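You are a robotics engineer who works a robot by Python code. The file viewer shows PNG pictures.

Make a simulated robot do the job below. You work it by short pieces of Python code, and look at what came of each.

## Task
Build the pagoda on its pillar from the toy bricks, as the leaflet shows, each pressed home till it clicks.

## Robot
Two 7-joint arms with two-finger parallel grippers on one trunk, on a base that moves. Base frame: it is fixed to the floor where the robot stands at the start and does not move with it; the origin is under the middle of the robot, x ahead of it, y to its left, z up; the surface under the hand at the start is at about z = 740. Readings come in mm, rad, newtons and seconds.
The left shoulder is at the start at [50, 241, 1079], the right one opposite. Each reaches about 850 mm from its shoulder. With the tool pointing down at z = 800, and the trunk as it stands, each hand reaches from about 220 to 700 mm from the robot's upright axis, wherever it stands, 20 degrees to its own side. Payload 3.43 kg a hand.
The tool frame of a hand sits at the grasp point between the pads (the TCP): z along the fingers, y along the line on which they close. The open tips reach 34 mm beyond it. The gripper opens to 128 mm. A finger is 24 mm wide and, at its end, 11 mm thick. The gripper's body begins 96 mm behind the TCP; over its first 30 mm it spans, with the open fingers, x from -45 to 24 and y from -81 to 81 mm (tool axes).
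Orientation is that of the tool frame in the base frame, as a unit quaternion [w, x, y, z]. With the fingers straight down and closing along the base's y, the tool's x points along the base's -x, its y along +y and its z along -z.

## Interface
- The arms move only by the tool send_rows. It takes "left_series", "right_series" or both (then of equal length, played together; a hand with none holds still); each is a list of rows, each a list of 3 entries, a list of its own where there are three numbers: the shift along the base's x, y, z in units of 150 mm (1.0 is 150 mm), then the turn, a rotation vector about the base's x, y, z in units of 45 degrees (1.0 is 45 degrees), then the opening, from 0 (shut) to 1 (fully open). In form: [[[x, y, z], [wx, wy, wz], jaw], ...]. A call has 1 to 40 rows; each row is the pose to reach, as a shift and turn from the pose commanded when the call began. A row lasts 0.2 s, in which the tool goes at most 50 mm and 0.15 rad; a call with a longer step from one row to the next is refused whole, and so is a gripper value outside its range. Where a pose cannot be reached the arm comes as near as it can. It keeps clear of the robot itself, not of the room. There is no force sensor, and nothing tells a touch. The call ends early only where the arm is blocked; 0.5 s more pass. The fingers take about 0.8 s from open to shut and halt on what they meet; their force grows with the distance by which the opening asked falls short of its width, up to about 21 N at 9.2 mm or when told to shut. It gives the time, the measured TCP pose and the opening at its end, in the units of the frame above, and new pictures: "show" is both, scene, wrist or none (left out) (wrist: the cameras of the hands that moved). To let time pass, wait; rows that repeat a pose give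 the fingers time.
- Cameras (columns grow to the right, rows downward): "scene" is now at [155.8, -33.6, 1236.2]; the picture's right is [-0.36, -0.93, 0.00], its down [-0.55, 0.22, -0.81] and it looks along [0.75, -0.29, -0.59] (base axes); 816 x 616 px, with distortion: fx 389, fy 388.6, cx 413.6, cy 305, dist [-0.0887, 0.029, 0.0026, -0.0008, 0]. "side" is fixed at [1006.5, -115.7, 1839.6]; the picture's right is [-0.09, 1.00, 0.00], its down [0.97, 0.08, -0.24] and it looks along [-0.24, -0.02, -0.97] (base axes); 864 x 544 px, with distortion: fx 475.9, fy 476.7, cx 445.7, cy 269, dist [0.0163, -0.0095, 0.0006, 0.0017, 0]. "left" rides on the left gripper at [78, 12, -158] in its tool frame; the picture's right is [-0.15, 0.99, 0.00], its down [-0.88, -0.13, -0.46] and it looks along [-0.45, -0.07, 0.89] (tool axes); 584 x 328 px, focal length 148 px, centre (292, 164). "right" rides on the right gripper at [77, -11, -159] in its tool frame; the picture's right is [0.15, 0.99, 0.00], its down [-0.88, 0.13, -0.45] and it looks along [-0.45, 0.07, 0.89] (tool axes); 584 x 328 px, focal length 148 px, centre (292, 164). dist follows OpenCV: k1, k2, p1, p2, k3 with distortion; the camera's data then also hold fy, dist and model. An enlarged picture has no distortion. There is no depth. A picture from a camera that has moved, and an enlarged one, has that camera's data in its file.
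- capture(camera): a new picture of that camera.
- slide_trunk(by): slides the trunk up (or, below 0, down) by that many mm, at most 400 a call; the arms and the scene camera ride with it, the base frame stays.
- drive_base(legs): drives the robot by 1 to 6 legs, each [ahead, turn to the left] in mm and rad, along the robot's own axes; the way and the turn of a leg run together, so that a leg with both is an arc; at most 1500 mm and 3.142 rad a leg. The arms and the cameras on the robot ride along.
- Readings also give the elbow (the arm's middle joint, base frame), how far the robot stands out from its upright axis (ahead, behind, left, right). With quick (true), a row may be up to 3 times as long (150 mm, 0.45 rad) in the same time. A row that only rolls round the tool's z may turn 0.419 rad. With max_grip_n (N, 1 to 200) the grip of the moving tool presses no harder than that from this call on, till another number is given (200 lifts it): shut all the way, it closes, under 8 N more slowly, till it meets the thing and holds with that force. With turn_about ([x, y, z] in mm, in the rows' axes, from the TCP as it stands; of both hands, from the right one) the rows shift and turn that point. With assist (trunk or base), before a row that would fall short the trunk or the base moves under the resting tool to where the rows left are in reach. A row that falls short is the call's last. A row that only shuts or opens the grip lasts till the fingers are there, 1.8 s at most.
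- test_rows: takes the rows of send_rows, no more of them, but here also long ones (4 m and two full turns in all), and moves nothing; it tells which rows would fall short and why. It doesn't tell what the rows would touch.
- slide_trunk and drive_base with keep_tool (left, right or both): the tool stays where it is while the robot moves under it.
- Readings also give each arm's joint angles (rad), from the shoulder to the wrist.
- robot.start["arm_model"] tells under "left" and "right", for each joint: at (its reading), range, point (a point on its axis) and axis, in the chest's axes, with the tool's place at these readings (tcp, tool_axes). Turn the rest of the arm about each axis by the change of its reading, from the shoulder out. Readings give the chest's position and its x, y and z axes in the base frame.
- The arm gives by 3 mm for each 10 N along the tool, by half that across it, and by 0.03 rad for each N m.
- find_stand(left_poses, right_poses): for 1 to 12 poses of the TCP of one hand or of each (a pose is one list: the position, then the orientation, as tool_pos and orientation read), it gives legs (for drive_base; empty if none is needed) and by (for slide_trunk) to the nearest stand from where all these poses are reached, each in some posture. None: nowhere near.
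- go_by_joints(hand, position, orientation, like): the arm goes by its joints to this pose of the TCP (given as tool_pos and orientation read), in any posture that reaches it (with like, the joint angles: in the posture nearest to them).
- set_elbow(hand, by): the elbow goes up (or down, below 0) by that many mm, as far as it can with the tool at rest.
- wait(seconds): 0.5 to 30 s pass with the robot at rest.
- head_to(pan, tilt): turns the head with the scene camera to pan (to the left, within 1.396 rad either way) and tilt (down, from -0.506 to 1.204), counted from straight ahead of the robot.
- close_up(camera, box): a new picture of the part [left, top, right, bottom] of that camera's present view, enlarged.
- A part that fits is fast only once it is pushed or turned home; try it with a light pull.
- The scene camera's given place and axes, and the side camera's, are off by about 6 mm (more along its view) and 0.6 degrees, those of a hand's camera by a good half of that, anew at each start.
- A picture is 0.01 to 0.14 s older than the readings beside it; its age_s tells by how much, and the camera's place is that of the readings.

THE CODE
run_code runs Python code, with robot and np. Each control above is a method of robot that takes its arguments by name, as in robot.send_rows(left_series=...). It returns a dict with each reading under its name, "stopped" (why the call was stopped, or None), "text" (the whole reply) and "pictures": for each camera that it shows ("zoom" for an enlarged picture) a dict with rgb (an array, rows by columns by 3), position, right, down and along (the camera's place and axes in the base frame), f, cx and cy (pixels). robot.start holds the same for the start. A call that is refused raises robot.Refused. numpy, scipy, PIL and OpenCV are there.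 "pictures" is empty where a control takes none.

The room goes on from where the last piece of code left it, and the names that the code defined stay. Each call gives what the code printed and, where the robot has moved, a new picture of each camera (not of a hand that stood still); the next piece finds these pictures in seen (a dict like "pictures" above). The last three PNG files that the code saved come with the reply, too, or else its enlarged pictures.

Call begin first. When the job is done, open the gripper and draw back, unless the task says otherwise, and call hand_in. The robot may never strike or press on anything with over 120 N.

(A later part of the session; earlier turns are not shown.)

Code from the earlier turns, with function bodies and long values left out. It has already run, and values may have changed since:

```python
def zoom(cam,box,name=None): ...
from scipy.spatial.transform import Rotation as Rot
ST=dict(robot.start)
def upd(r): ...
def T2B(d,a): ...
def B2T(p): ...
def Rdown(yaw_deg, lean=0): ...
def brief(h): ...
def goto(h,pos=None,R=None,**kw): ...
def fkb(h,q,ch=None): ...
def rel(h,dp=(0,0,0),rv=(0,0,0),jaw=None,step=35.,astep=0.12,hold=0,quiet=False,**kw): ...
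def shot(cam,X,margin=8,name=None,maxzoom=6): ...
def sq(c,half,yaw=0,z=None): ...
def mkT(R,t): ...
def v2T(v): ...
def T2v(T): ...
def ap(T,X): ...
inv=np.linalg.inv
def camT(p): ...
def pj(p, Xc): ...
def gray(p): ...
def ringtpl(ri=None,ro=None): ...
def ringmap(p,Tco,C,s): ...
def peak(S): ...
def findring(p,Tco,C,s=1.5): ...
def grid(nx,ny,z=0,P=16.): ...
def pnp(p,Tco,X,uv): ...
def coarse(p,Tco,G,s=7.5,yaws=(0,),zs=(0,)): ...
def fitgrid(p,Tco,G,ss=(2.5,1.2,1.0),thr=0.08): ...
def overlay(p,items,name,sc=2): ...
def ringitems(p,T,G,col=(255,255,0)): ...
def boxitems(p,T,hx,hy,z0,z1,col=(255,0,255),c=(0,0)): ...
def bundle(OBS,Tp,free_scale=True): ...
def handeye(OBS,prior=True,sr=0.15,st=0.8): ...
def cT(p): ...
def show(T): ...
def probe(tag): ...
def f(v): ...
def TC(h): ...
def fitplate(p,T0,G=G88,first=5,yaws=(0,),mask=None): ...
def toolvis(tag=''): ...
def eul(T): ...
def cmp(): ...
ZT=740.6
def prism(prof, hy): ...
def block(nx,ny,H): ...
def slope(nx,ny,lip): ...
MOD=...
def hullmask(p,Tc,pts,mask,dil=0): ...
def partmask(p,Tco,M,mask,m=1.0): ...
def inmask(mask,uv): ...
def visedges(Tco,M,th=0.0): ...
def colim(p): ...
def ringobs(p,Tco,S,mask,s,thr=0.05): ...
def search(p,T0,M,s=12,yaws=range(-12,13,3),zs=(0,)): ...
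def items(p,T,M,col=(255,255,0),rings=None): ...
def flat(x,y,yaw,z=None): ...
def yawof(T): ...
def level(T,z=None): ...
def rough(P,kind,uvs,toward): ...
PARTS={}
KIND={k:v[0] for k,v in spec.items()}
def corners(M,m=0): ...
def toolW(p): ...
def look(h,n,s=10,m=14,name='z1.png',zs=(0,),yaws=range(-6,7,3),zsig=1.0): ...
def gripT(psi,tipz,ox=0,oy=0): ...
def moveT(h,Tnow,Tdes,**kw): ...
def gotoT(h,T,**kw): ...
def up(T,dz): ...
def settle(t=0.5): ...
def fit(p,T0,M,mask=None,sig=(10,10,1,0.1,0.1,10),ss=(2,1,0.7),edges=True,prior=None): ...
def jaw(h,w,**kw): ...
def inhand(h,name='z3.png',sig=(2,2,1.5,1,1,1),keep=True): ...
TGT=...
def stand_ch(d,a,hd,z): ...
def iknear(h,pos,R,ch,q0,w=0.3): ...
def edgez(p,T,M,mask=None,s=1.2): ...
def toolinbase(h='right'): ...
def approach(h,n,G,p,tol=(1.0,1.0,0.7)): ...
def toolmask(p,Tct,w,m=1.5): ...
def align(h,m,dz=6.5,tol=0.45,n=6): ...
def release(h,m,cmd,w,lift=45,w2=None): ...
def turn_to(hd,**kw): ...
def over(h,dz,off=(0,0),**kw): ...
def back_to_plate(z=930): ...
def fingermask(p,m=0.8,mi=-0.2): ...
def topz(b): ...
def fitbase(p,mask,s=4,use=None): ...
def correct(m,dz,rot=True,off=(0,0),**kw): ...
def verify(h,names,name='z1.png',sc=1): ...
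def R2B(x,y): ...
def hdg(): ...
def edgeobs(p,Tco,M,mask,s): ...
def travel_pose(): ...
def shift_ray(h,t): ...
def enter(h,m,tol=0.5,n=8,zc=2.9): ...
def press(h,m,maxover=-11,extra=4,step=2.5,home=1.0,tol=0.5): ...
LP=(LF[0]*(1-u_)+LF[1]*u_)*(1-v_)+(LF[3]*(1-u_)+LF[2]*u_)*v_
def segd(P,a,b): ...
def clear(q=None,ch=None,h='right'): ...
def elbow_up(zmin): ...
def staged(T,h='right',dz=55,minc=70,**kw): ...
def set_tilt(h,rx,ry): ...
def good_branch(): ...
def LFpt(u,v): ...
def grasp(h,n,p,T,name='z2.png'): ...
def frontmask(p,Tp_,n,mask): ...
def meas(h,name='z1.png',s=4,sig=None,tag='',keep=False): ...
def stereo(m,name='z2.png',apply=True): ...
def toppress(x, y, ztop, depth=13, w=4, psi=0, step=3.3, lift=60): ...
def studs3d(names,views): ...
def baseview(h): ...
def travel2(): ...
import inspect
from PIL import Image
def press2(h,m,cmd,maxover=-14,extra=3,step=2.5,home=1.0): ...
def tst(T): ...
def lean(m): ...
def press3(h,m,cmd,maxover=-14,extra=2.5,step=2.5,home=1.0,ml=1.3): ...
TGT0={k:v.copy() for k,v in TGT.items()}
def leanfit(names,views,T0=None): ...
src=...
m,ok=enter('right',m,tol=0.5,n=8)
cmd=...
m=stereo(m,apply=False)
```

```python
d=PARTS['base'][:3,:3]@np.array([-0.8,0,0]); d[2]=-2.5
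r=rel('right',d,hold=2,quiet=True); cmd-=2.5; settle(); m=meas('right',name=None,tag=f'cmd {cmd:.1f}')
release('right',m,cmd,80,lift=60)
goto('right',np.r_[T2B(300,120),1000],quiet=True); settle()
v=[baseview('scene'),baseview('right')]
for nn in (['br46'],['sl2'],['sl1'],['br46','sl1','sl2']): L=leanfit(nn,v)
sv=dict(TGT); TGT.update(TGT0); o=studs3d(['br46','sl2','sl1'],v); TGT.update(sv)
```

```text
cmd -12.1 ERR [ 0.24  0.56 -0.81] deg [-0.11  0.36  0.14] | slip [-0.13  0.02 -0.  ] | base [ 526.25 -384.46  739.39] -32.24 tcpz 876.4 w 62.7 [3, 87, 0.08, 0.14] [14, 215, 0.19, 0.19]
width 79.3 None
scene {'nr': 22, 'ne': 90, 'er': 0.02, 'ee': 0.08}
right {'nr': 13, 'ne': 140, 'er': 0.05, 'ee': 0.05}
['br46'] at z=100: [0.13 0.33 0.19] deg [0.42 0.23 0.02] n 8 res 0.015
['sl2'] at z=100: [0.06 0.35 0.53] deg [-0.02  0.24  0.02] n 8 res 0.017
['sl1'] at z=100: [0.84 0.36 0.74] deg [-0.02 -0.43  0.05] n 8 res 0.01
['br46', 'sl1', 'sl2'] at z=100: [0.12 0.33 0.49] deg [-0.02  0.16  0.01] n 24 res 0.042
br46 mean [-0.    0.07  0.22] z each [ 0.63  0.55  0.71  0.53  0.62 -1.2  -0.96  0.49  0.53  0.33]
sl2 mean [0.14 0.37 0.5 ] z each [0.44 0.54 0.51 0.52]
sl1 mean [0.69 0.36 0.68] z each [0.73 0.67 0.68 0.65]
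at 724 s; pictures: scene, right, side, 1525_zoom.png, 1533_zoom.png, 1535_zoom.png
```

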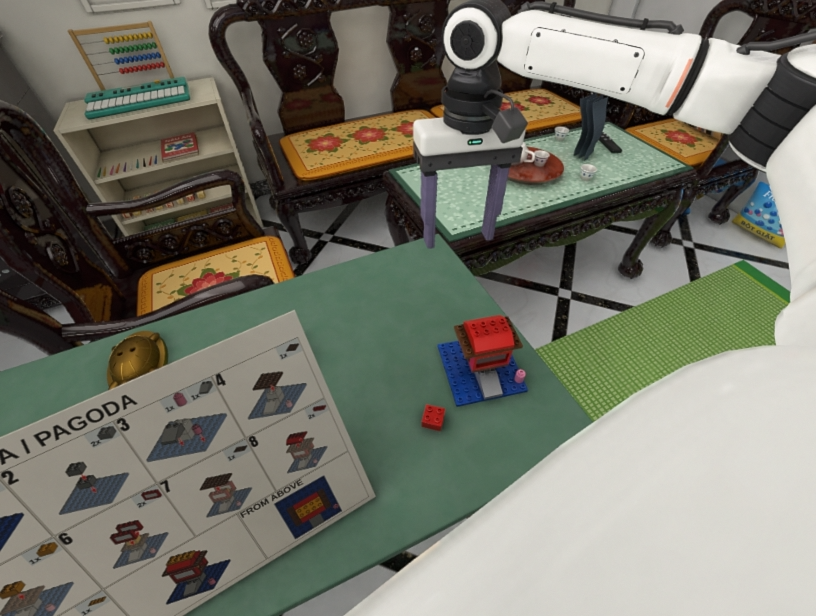

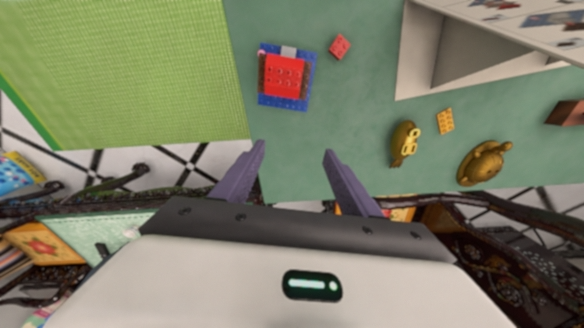

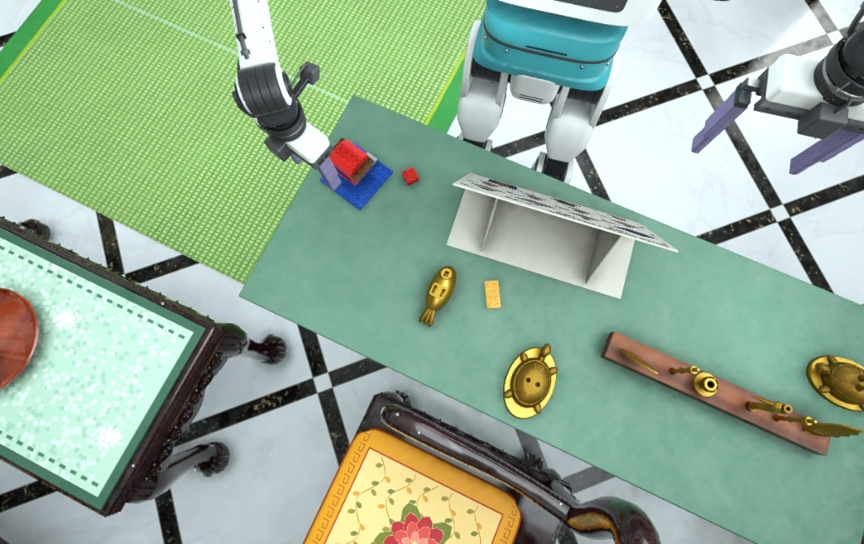

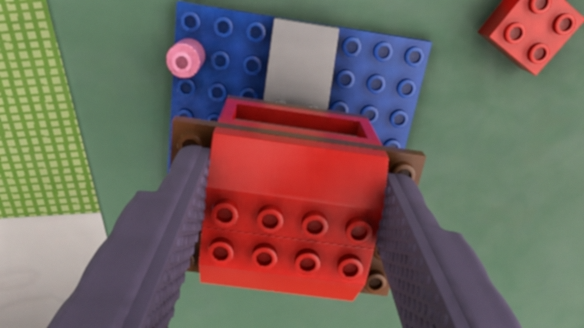

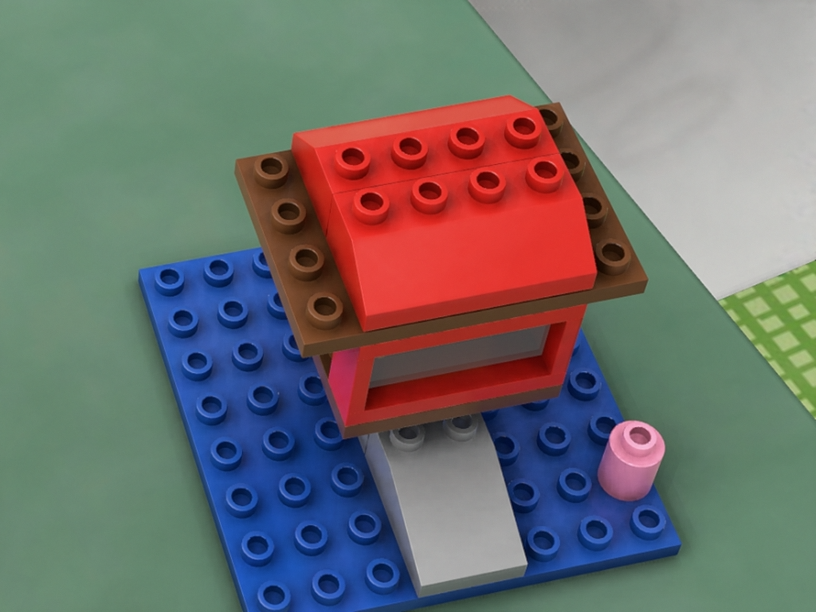

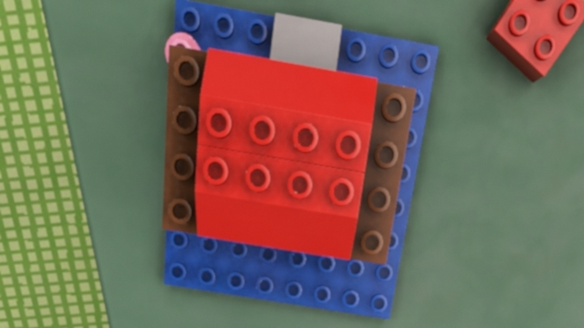

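```python
L=leanfit(['br46','sl2'],v)
for n in ['br46','sl2','sl1']: TGT[n]=L@TGT0[n]
p,Tp_=v[0]
def partfit(n,p,Tp_,L):
    M=MOD[KIND[n]]; mk=np.zeros(p['rgb'].shape[:2],np.uint8)
    Mt=dict(M,E=[e for e in M['E'] if max(e[0][2],e[1][2])>0.1])
    T,info,_=fit(p,Tp_@L@TGT0[n],Mt,mask=mk,sig=(0.3,0.3,1,1,2,0.3),ss=(1.6,0.8))
    E=inv(Tp_@L@TGT0[n])@T; print(n,E[:3,3].round(2),eul(E).round(2),info); return T
for p,Tp_ in v: partfit('sl1',p,Tp_,L)
p,Tp_=v[0]
u=pj(p,ap(Tp_,np.array([[-32,0,96.]])))[0]
im=Image.fromarray(p['rgb']).crop((int(u[0]-200),int(u[1]-130),int(u[0]+200),int(u[1]+150))).resize((1200,840),Image.BICUBIC); im.save('z1.png')
```

```text
['br46', 'sl2'] at z=100: [0.11 0.33 0.51] deg [-0.05  0.12  0.  ] n 16 res 0.019
sl1 [ 0.08 -0.28 -0.13] [ 0.07  2.88 -0.04] {'nr': 4, 'ne': 80, 'er': 0.14, 'ee': 0.07}
sl1 [ 0.2  -0.27  0.35] [-0.6   0.82  0.13] {'nr': 4, 'ne': 55, 'er': 0.05, 'ee': 0.28}
at 724 s; pictures: z1.png
```

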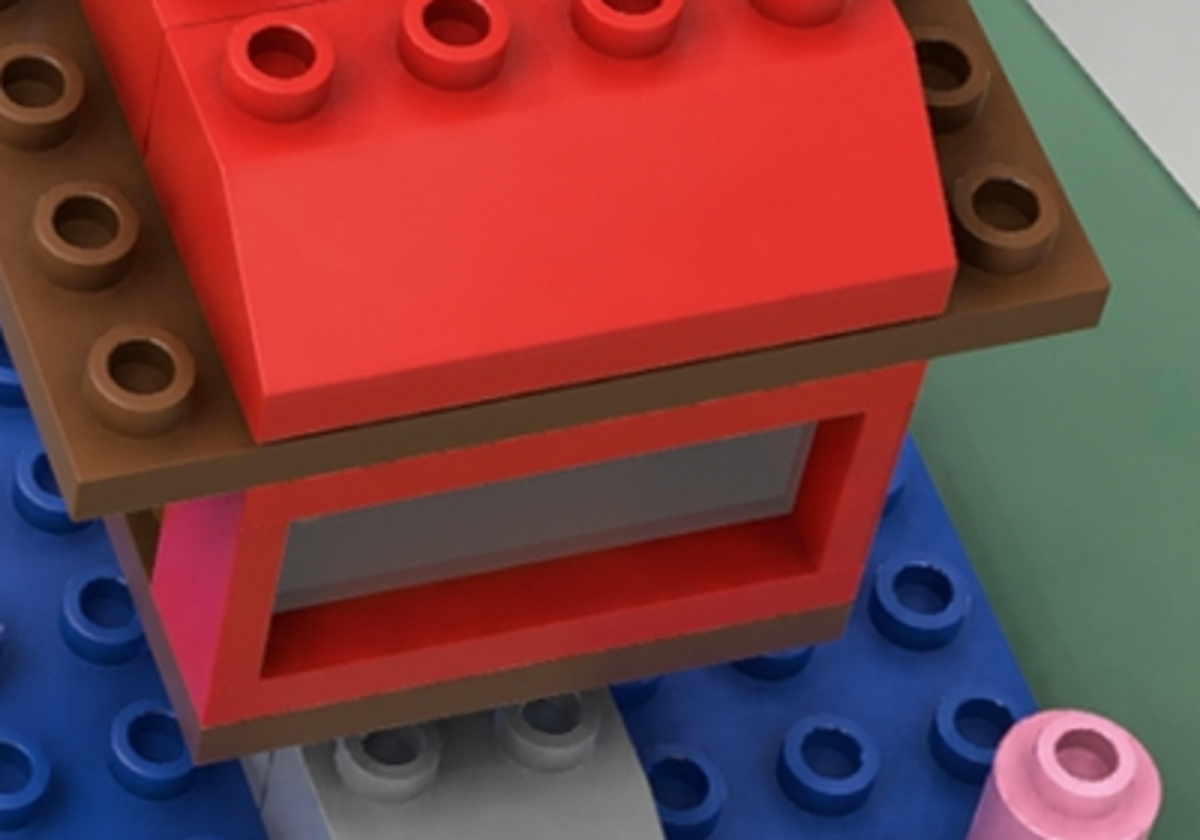

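```python
G=TGT['sl1']@gripT(0,7,0)
gotoT('right',up(level(PARTS['base'],ZT)@G,90),quiet=True)
gotoT('right',up(level(PARTS['base'],ZT)@G,32),hold=2,quiet=True); settle()
def toolinbase2(h='right',s=4):
    p=shot(h,np.vstack([ap(PARTS['base'],corners(MOD['base'])),ap(PARTS['base']@TGT['br46'],corners(MOD['p46'],6))]),margin=1)
    Tp_,ip,RX=fitbase(p,fingermask(p,mi=1.2),s,use=['base','pink','br46','sl2']); PARTS['base']=cT(p)@Tp_
    return inv(Tp_)@inv(TC(h)),p,Tp_,ip
t,p,Tp_,ip=toolinbase2(s=7); print(t[:3,3]-G[:3,3],ip)
for it in range(4):
    moveT('right',toolW(p),PARTS['base']@G,hold=2,step=10,quiet=True); settle()
    t,p,Tp_,ip=toolinbase2(); e=t[:3,3]-G[:3,3]; print(e,np.degrees(Rot.from_matrix(t[:3,:3]@G[:3,:3].T).as_rotvec()).round(2),ip)
    if np.abs(e).max()<0.9: break
def rowgap(p,Tp_):
    out=[]
    for n in ('sl1','sl2'):
        d=[]
        for C,u in ringobs(p,Tp_@TGT[n],MOD['rs']['S'],np.zeros(p['rgb'].shape[:2],np.uint8),1.6):
            Tc=inv(Tp_); ray=Tc[:3,:3]@np.array([(u[0]-p['cx'])/p['f'],(u[1]-p['cy'])/p['f'],1]); X=ap(TGT0[n],C)
            d.append((Tc[:3,3]+ray*(X[2]-Tc[2,3])/ray[2]-X)[:2])
        out.append(np.median(d,0) if d else np.full(2,np.nan))
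    return np.round(out[0]-out[1],2),np.round(out[1],2)
print(rowgap(p,Tp_)); Image.fromarray(p['rgb']).resize((1168,656),Image.BICUBIC).save('z1.png')
```

```text
[-2.71  2.89 33.78] {'nr': 18, 'ne': 212, 'er': 0.18, 'ee': 0.18}
[ 1.97  0.41 -0.33] [ 0.12  0.4  -0.09] {'nr': 17, 'ne': 189, 'er': 0.13, 'ee': 0.19}
[-0.76 -0.21 -0.2 ] [ 0.05 -0.19 -0.09] {'nr': 18, 'ne': 189, 'er': 0.16, 'ee': 0.17}
(array([0.59, 0.03]), array([0.23, 0.38]))
at 730 s; pictures: scene, right, side, z1.png
```

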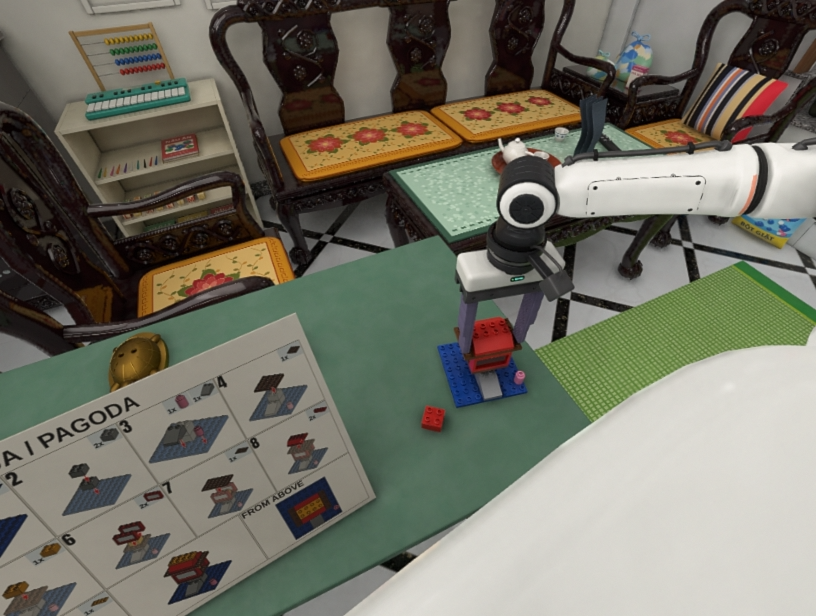

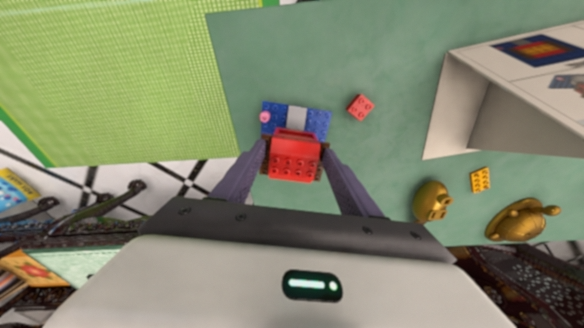

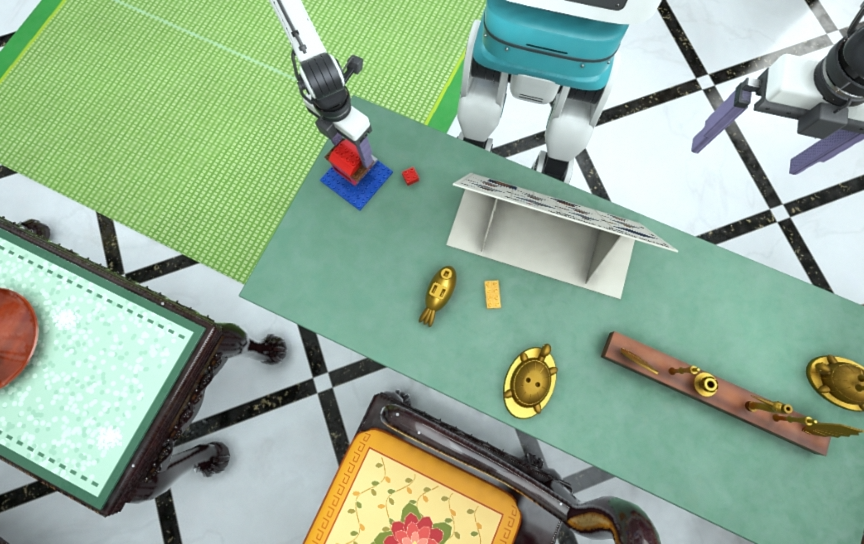

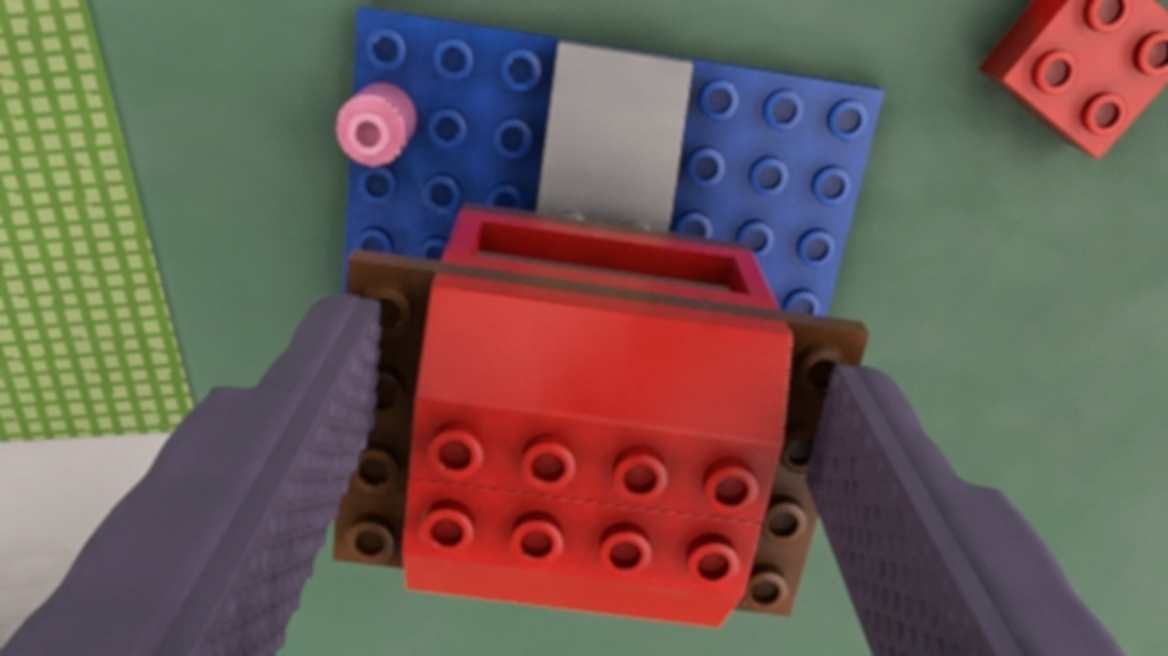

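```python
def state(tag=''):
    h='right'; p=shot(h,np.vstack([ap(PARTS['base'],corners(MOD['base'])),ap(PARTS['base']@TGT['br46'],corners(MOD['p46'],6))]),margin=1)
    Tp_,ip,RX=fitbase(p,fingermask(p,mi=1.2),4,use=['base','pink']); PARTS['base']=cT(p)@Tp_
    t=inv(Tp_)@inv(TC(h)); g,l=rowgap(p,Tp_)
    print(tag,'tool',t[:3,3]-G[:3,3],'rot',np.degrees(Rot.from_matrix(t[:3,:3]@G[:3,:3].T).as_rotvec()).round(2),'rowgap',g,'lean',l,'w',ST['right_width']); return p,g,l
jaw('right',0); settle(); p,g,l=state('shut')
def pushrot(dz,deg,dx=0.0,arm=41):
    B=level(PARTS['base'])[:3,:3]; th=np.radians(deg)
    r=rel('right',B@np.array([dx+arm*th,0,dz]),B@np.array([0,th,0]),hold=2,quiet=True); settle(); return r
cmd=0; rot=0
for dz,deg in [(-4,0),(-3,-0.4),(-3,-0.5),(-2,-0.6)]:
    r=pushrot(dz,deg); cmd+=dz; rot+=deg; p,g,l=state(f'cmd {cmd} rot {rot:.1f}')
    if r['stopped'] or abs(l[0])>1.3 or g[0]<0.1: break
Image.fromarray(p['rgb']).resize((1168,656),Image.BICUBIC).save('z1.png')
```

```text
width 62.7 None
shut tool [-0.81 -0.58 -0.77] rot [ 0.2  -0.25 -0.07] rowgap [0.63 0.03] lean [-0.1   0.05] w 62.7
cmd -4 rot 0.0 tool [-0.85 -0.47 -0.82] rot [ 0.16 -0.28 -0.08] rowgap [0.63 0.04] lean [-0.15  0.11] w 62.7
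cmd -7 rot -0.4 tool [-0.95 -0.15 -0.94] rot [-0.04 -0.67 -0.1 ] rowgap [0.45 0.07] lean [0.01 0.32] w 62.7
cmd -10 rot -0.9 tool [-1.56 -0.23 -1.13] rot [-0.08 -1.4  -0.11] rowgap [0.27 0.04] lean [-0.18  0.24] w 62.7
cmd -12 rot -1.5 tool [-1.72 -0.38 -1.69] rot [ 0.03 -2.19 -0.15] rowgap [0.14 0.01] lean [-0.04  0.14] w 62.7
at 737 s; pictures: scene, right, side, z1.png
```

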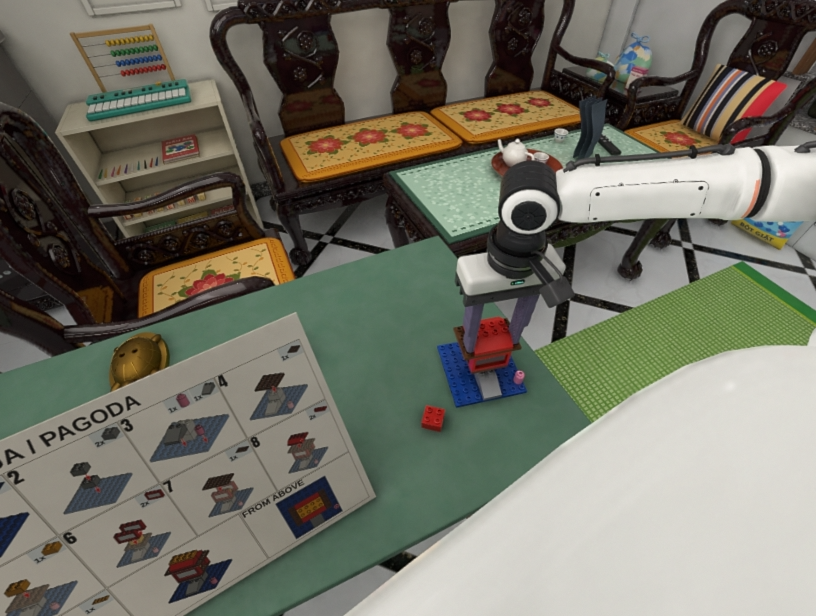

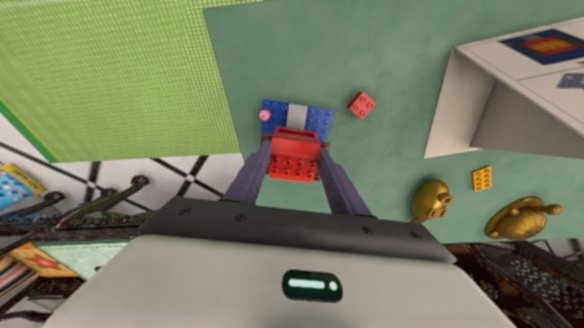

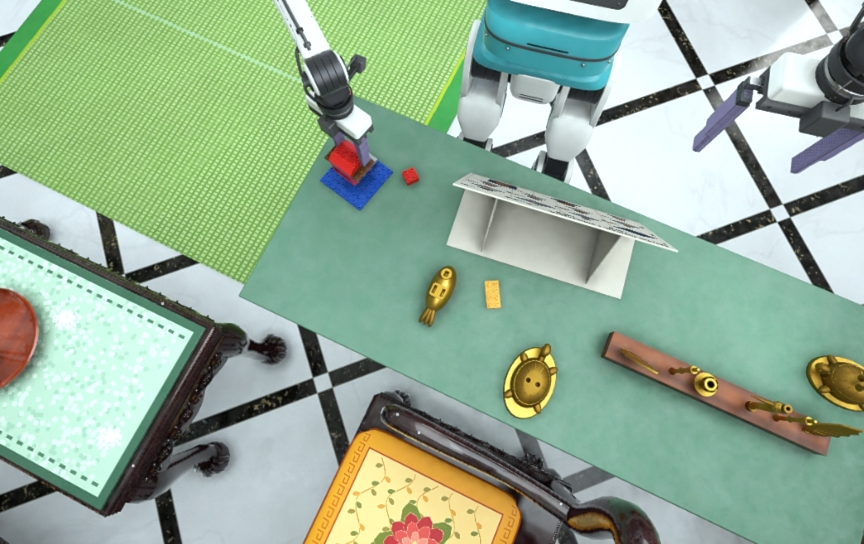

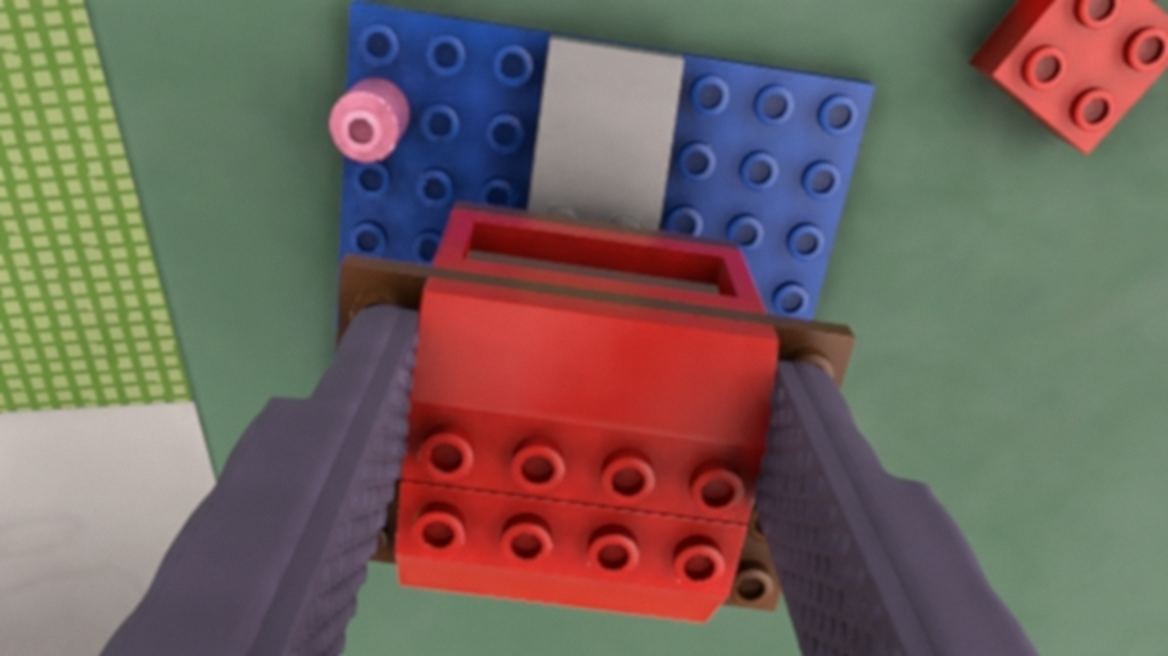

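```python
r=pushrot(-1.2,-0.4); cmd-=1.2; rot-=0.4; p,g,l=state(f'cmd {cmd} rot {rot:.1f}')
rel('right',[0,0,-cmd-2.5],hold=1,quiet=True); jaw('right',80); rel('right',[0,0,60],step=15,quiet=True)
goto('right',np.r_[T2B(300,120),1000],Rdown(-32.3),quiet=True); settle()
v=[baseview('scene'),baseview('right')]
for nn in (['sl2'],['sl1'],['br46','sl1','sl2']): L=leanfit(nn,v)
sv=dict(TGT); TGT.update(TGT0); o=studs3d(['br46','sl2','sl1'],v); TGT.update(sv)
p,Tp_=v[0]
u=pj(p,ap(Tp_,np.array([[-32,0,96.]])))[0]
im=Image.fromarray(p['rgb']).crop((int(u[0]-200),int(u[1]-130),int(u[0]+200),int(u[1]+150))).resize((1200,840),Image.BICUBIC); im.save('z1.png')
```

```text
cmd -13.2 rot -1.9 tool [-1.95 -0.08 -1.99] rot [-0.12 -2.51 -0.17] rowgap [0.11 0.01] lean [-0.11  0.39] w 62.7
width 79.5 None
scene {'nr': 22, 'ne': 89, 'er': 0.02, 'ee': 0.07}
right {'nr': 13, 'ne': 144, 'er': 0.07, 'ee': 0.04}
['sl2'] at z=100: [ 0.63 -0.06  0.12] deg [0.   0.39 0.02] n 8 res 0.019
['sl1'] at z=100: [ 0.61 -0.07  0.2 ] deg [0.03 0.57 0.06] n 8 res 0.012
['br46', 'sl1', 'sl2'] at z=100: [0.6  0.02 0.14] deg [0.17 0.57 0.03] n 24 res 0.062
br46 mean [ 0.45 -0.24 -0.42] z each [ 0.37  0.48  0.27  0.45  0.29  0.13 -2.57 -2.33 -2.1   0.12 -0.05 -0.1 ]
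sl2 mean [0.8  0.   0.02] z each [ 0.04  0.01  0.02 -0.  ]
sl1 mean [ 0.84 -0.01  0.23] z each [0.19 0.26 0.24 0.24]
at 743 s; pictures: scene, right, side, z1.png
```

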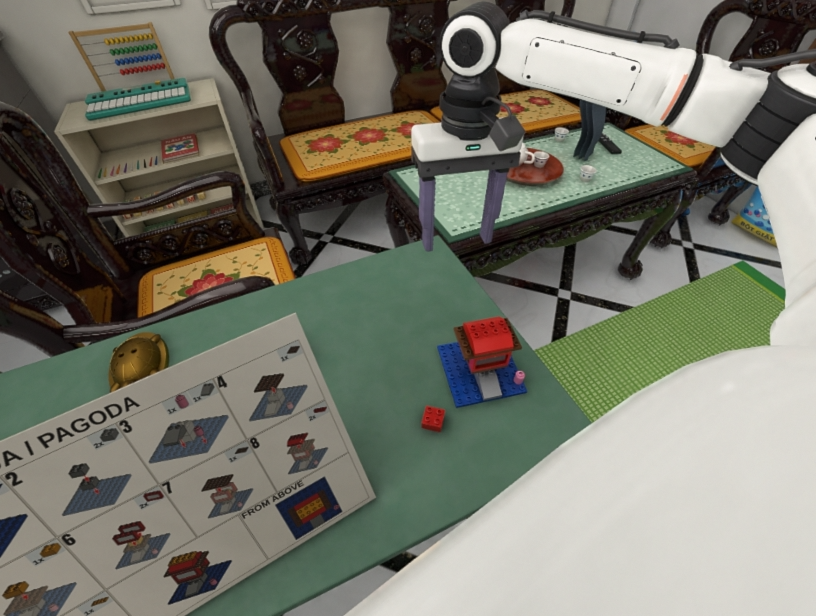

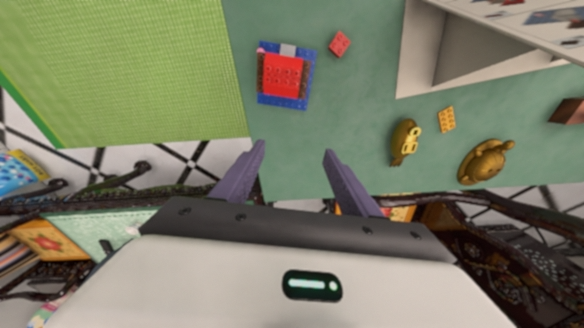

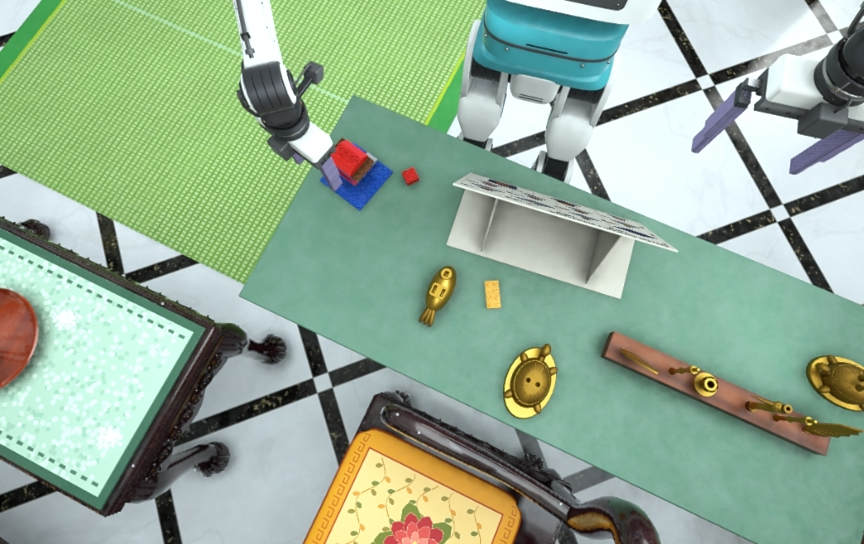

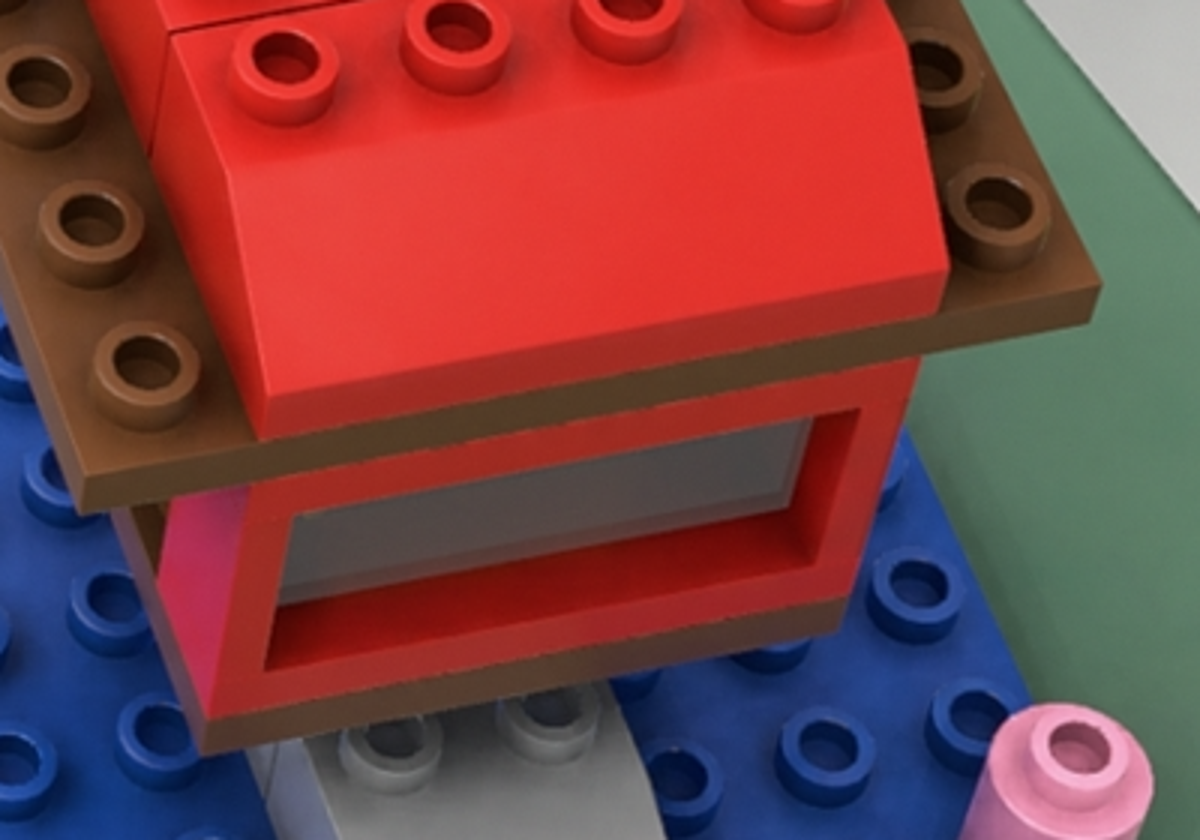

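```python
for n in ['br46','sl2','sl1','y24']: TGT[n]=L@TGT0[n]
r=upd(robot.slide_trunk(by=45)); print(r['stopped'],brief('right'),ST['left_tool_pos'])
travel2(); print(clear())
```

```text
None right p=[ 622.6 -403.3 1034. ] yaw=-32.27 zaxis=[ 0.33 -0.1 ] w=79.5 elbow=[335.1, -493.2, 1250.8] chestz=1228.8 stop=None [639.8, 282.1, 1255.0]
right p=[ 622.7 -492.5 1077.3] yaw=-49.29 zaxis=[-0.26  0.25] w=79.5 elbow=[328.4, -496.2, 1260.8] chestz=1228.8 stop=None
[1.765, 1.114, -1.578, 1.347, 1.623, -1.754, 0.934]
{'upper': 412, 'fore': 423, 'wrist': 368, 'body': 337, 'cam': 368, 'fing': 305}
at 746 s; pictures: scene, right, left, side
```

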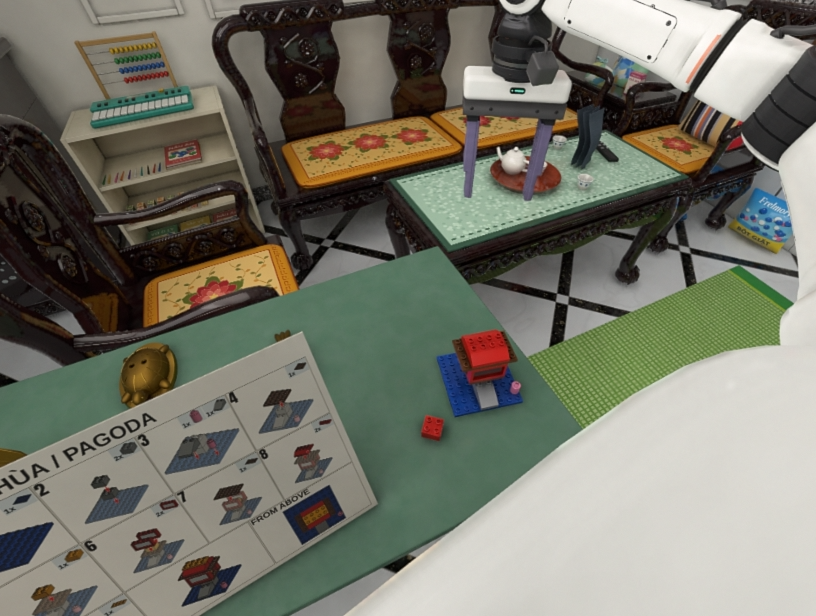

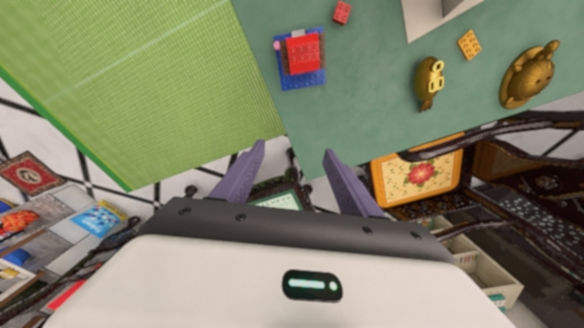

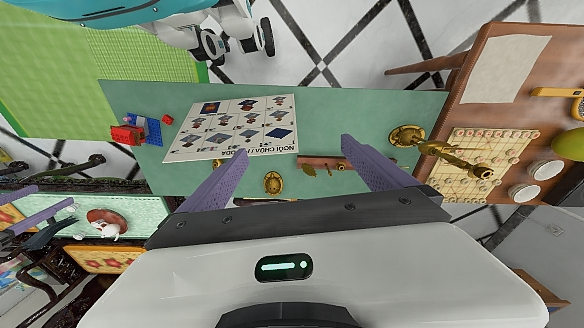

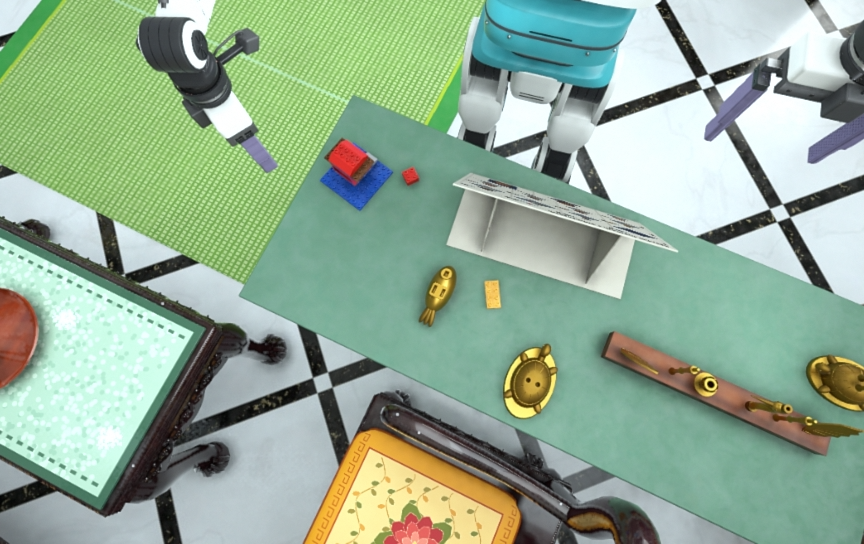

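```python
r=turn_to(61); print(r['stopped']); upd(robot.head_to(pan=-0.6,tilt=0.7))
LPt=np.array([np.r_[B2T(q[:2]),q[2]] for q in LP]); print(LPt.min(0),LPt.max(0),len(LPt))
for psi in (0,180):
    T=level(PARTS['y24'],ZT)@gripT(psi,0.1)
    print(psi,dict(wrist=round(segd(LP,ap(T,[0,0,-236]),ap(T,[0,0,-150]))-60),body=round(segd(LP,ap(T,[-10,-70,-125]),ap(T,[-10,70,-125]))-48),cam=round(segd(LP,ap(T,[50,-11,-190]),ap(T,[85,-11,-168]))-32),fing=round(segd(LP,ap(T,[0,-50,25]),ap(T,[0,50,25]))-20)))
print(brief('right'),ST['right_joint angles'],clear())
r=robot.close_up(camera='side',box=[400,170,620,350]); Image.fromarray(r['pictures']['zoom']['rgb']).save('z1.png')
```

```text
base [213.9, 36.8, 0.721] table coords [-232.61  401.32] hd rel 60.7 None 748.5
None
[ 25.89 360.45 740.  ] [221.03 803.8  994.  ] 600
0 {'wrist': 71, 'body': 61, 'cam': 70, 'fing': 179}
180 {'wrist': 71, 'body': 55, 'cam': 131, 'fing': 179}
right p=[ 883.8   21.9 1077.8] yaw=1.60 zaxis=[-0.11 -0.12] w=79.5 elbow=[702.0, -206.7, 1258.1] chestz=1228.8 stop=None [1.763, 1.114, -1.576, 1.349, 1.62, -1.754, 0.935] {'upper': 194, 'fore': 227, 'wrist': 252, 'body': 239, 'cam': 250, 'fing': 179}
at 750 s; pictures: scene, right, left, side, z1.png
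```

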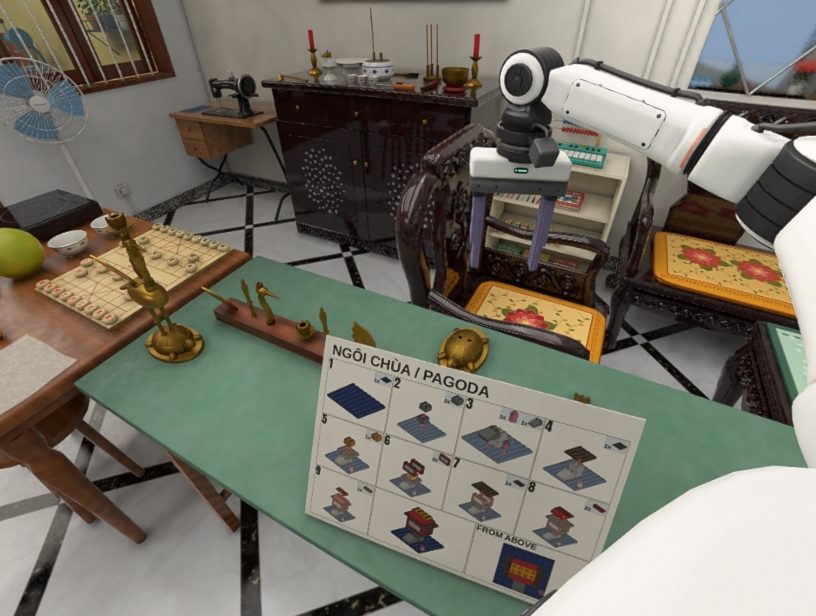

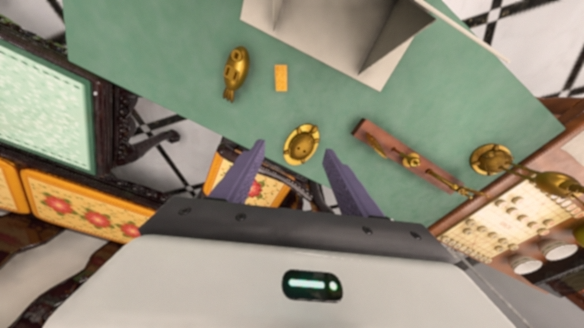

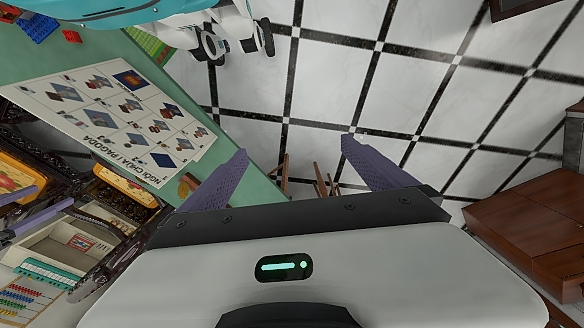

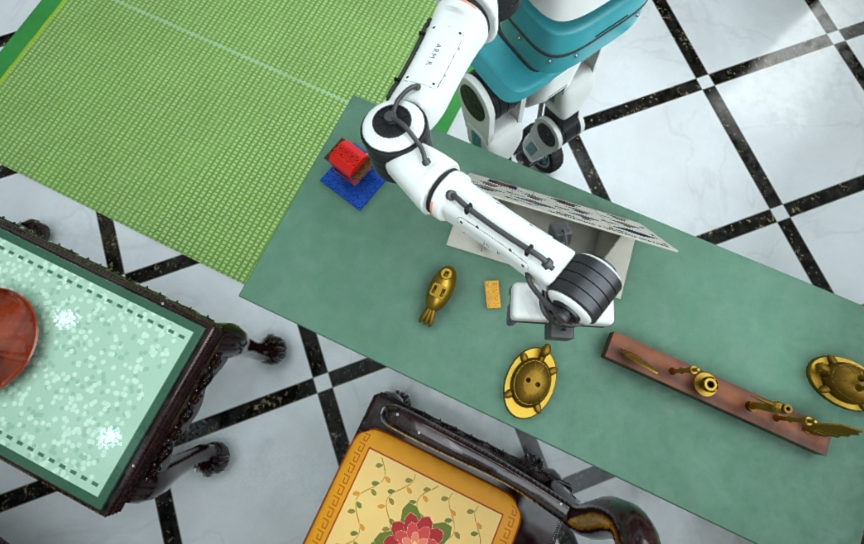

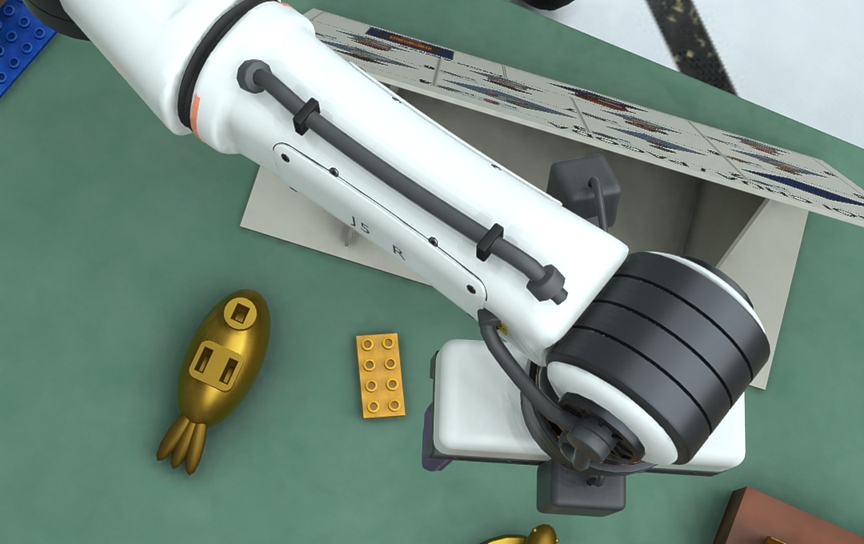

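```python
r=goto('right',np.r_[T2B(450,400),1040],Rdown(-19.4),hold=2); settle(); print(clear())
pts=np.array([np.r_[T2B(d,a),z] for d,a,z in [(100,380,740),(100,620,740),(360,380,740),(360,620,740),(200,380,994),(200,600,994)]])
pw=shot('right',pts,margin=3); Image.fromarray(pw['rgb']).resize((1168,656),Image.BICUBIC).save('z1.png')
ps=zoom('side',[420,160,620,330],None); Image.fromarray(ps['rgb']).save('z2.png'); print(ps['rgb'].shape)
```

```text
right p=[ 860.5 -192.2 1039.2] yaw=-19.23 zaxis=[0.25 0.07] w=79.5 elbow=[605.3, -346.9, 1228.7] chestz=1228.8 stop=None
{'upper': 217, 'fore': 246, 'wrist': 243, 'body': 247, 'cam': 226, 'fing': 212}
(544, 864, 3)
at 752 s; pictures: scene, right, side, z1.png, z2.png
```

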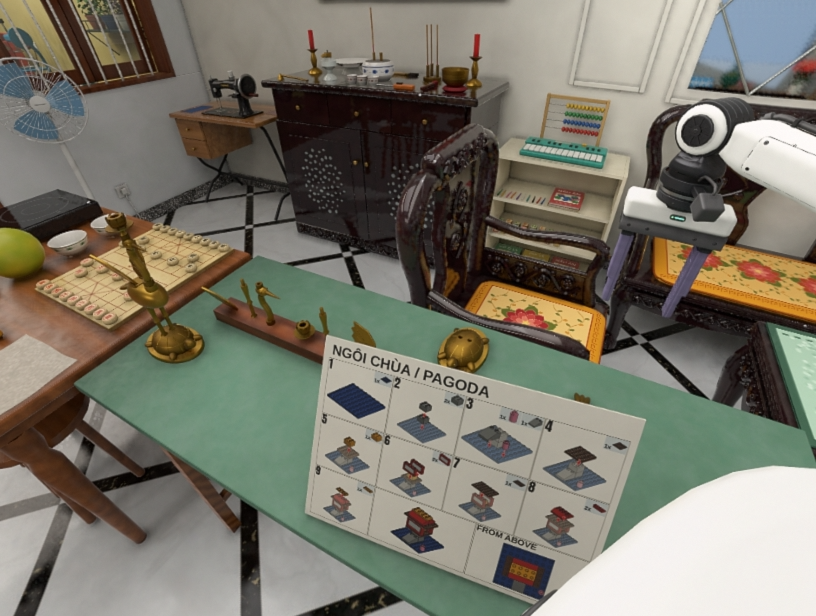

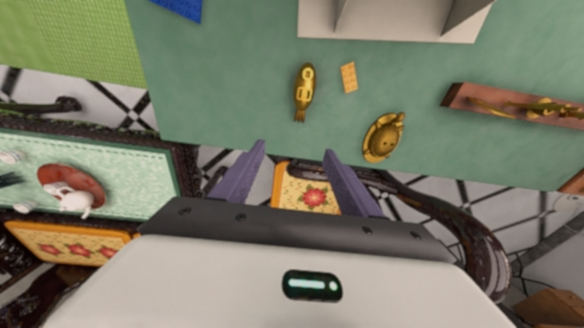

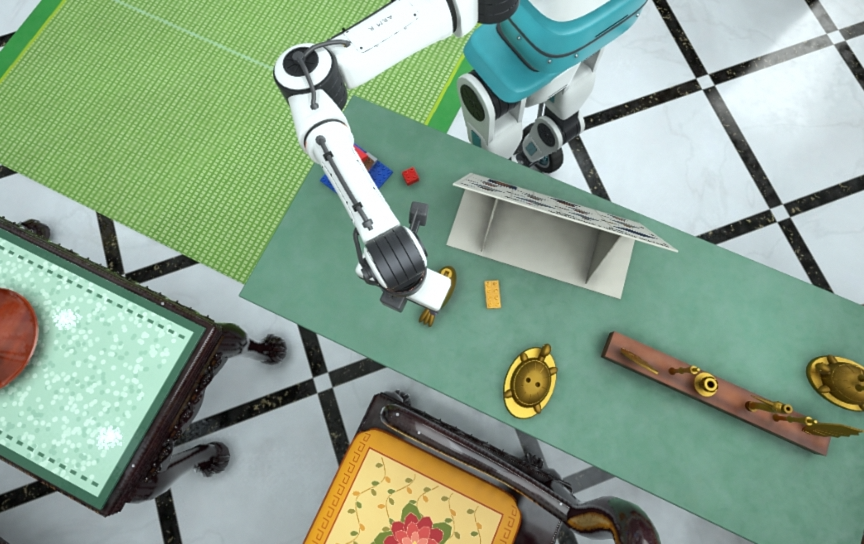

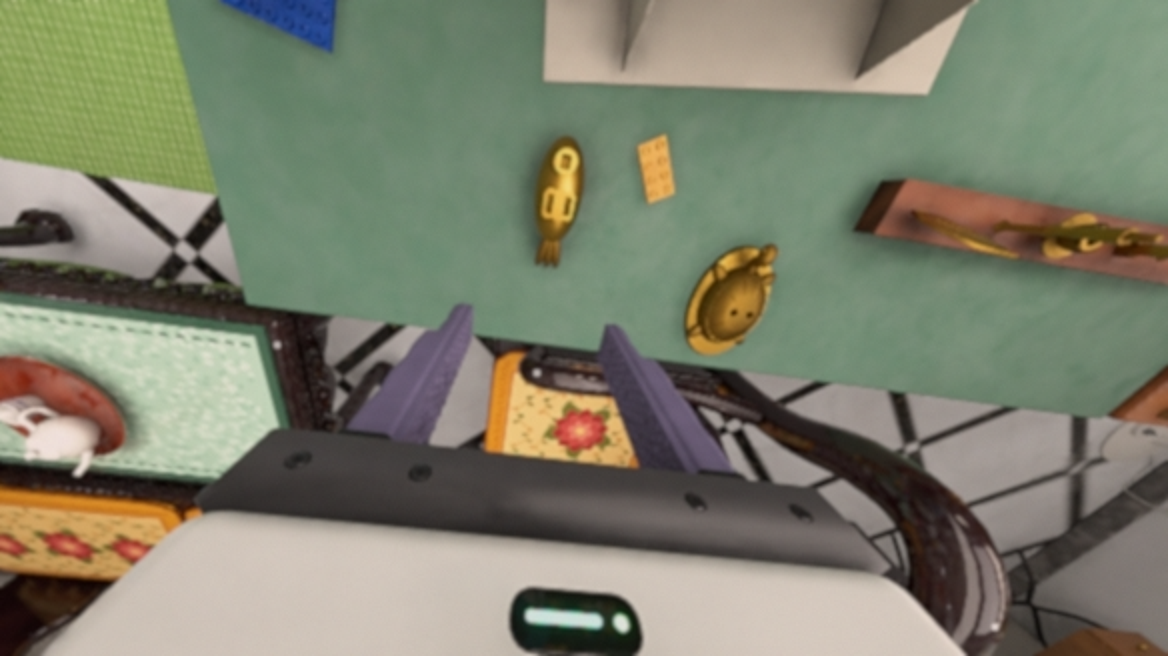

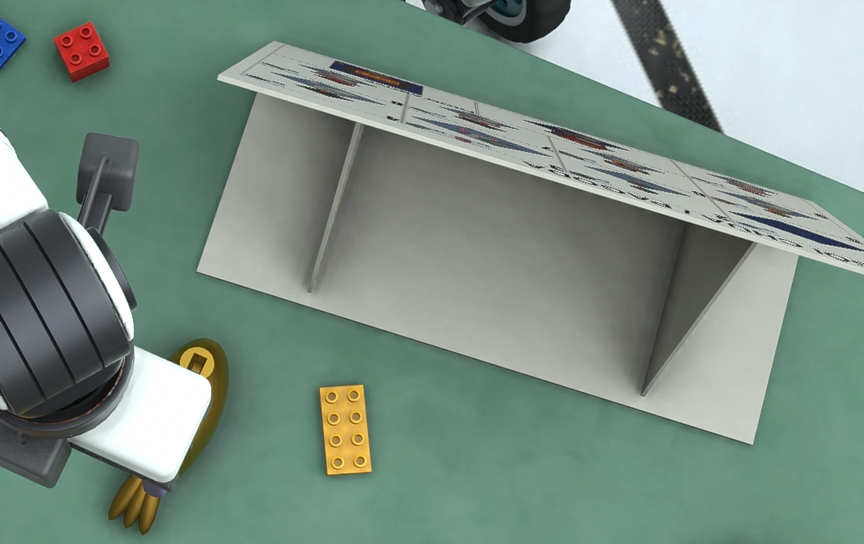

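```python
def ray(p,u):
    d=np.array(p['right'])*(u[0]-p['cx'])/p['f']+np.array(p['down'])*(u[1]-p['cy'])/p['f']+np.array(p['along']); return np.array(p['position'],float),d
def onz(p,u,z):
    o,d=ray(p,u); return o+d*(z-o[2])/d[2]
tb=lambda X: np.r_[B2T(X[:2]),X[2]].round(1)
for nm,u in dict(floorL=(197,271),floorR=(753,444),tipL=(310,292),tipR=(644,396),rootR=(683,222),y24=(346,430)).items(): print(nm,tb(onz(ps,u,743)))
a=onz(ps,(644,396),743); b=onz(ps,(683,222),743); nrm=np.cross(b-a,[0,0,1]); o,d=ray(ps,(757,243)); X=o+d*((a-o)@nrm)/(d@nrm); print('edge top',tb(X))
print('y24 model',tb(PARTS['y24'][:3,3]))
top=LPt[LPt[:,2]>990]; print(top[[0,-1]])
```

```text
floorL [267.7 388.  743. ]
floorR [220.9 811.1 743. ]
tipL [247.9 471.6 743. ]
tipR [219.9 726.3 743. ]
rootR [ 81.8 706.5 743. ]
y24 [333.2 536.9 743. ]
edge top [164.8 718.4 944.5]
y24 model [337.2 532.5 740.6]
[[221.03 377.87 994.  ]
 [178.12 803.8  994.  ]]
at 752 s; pictures: none, as the robot has not moved
```

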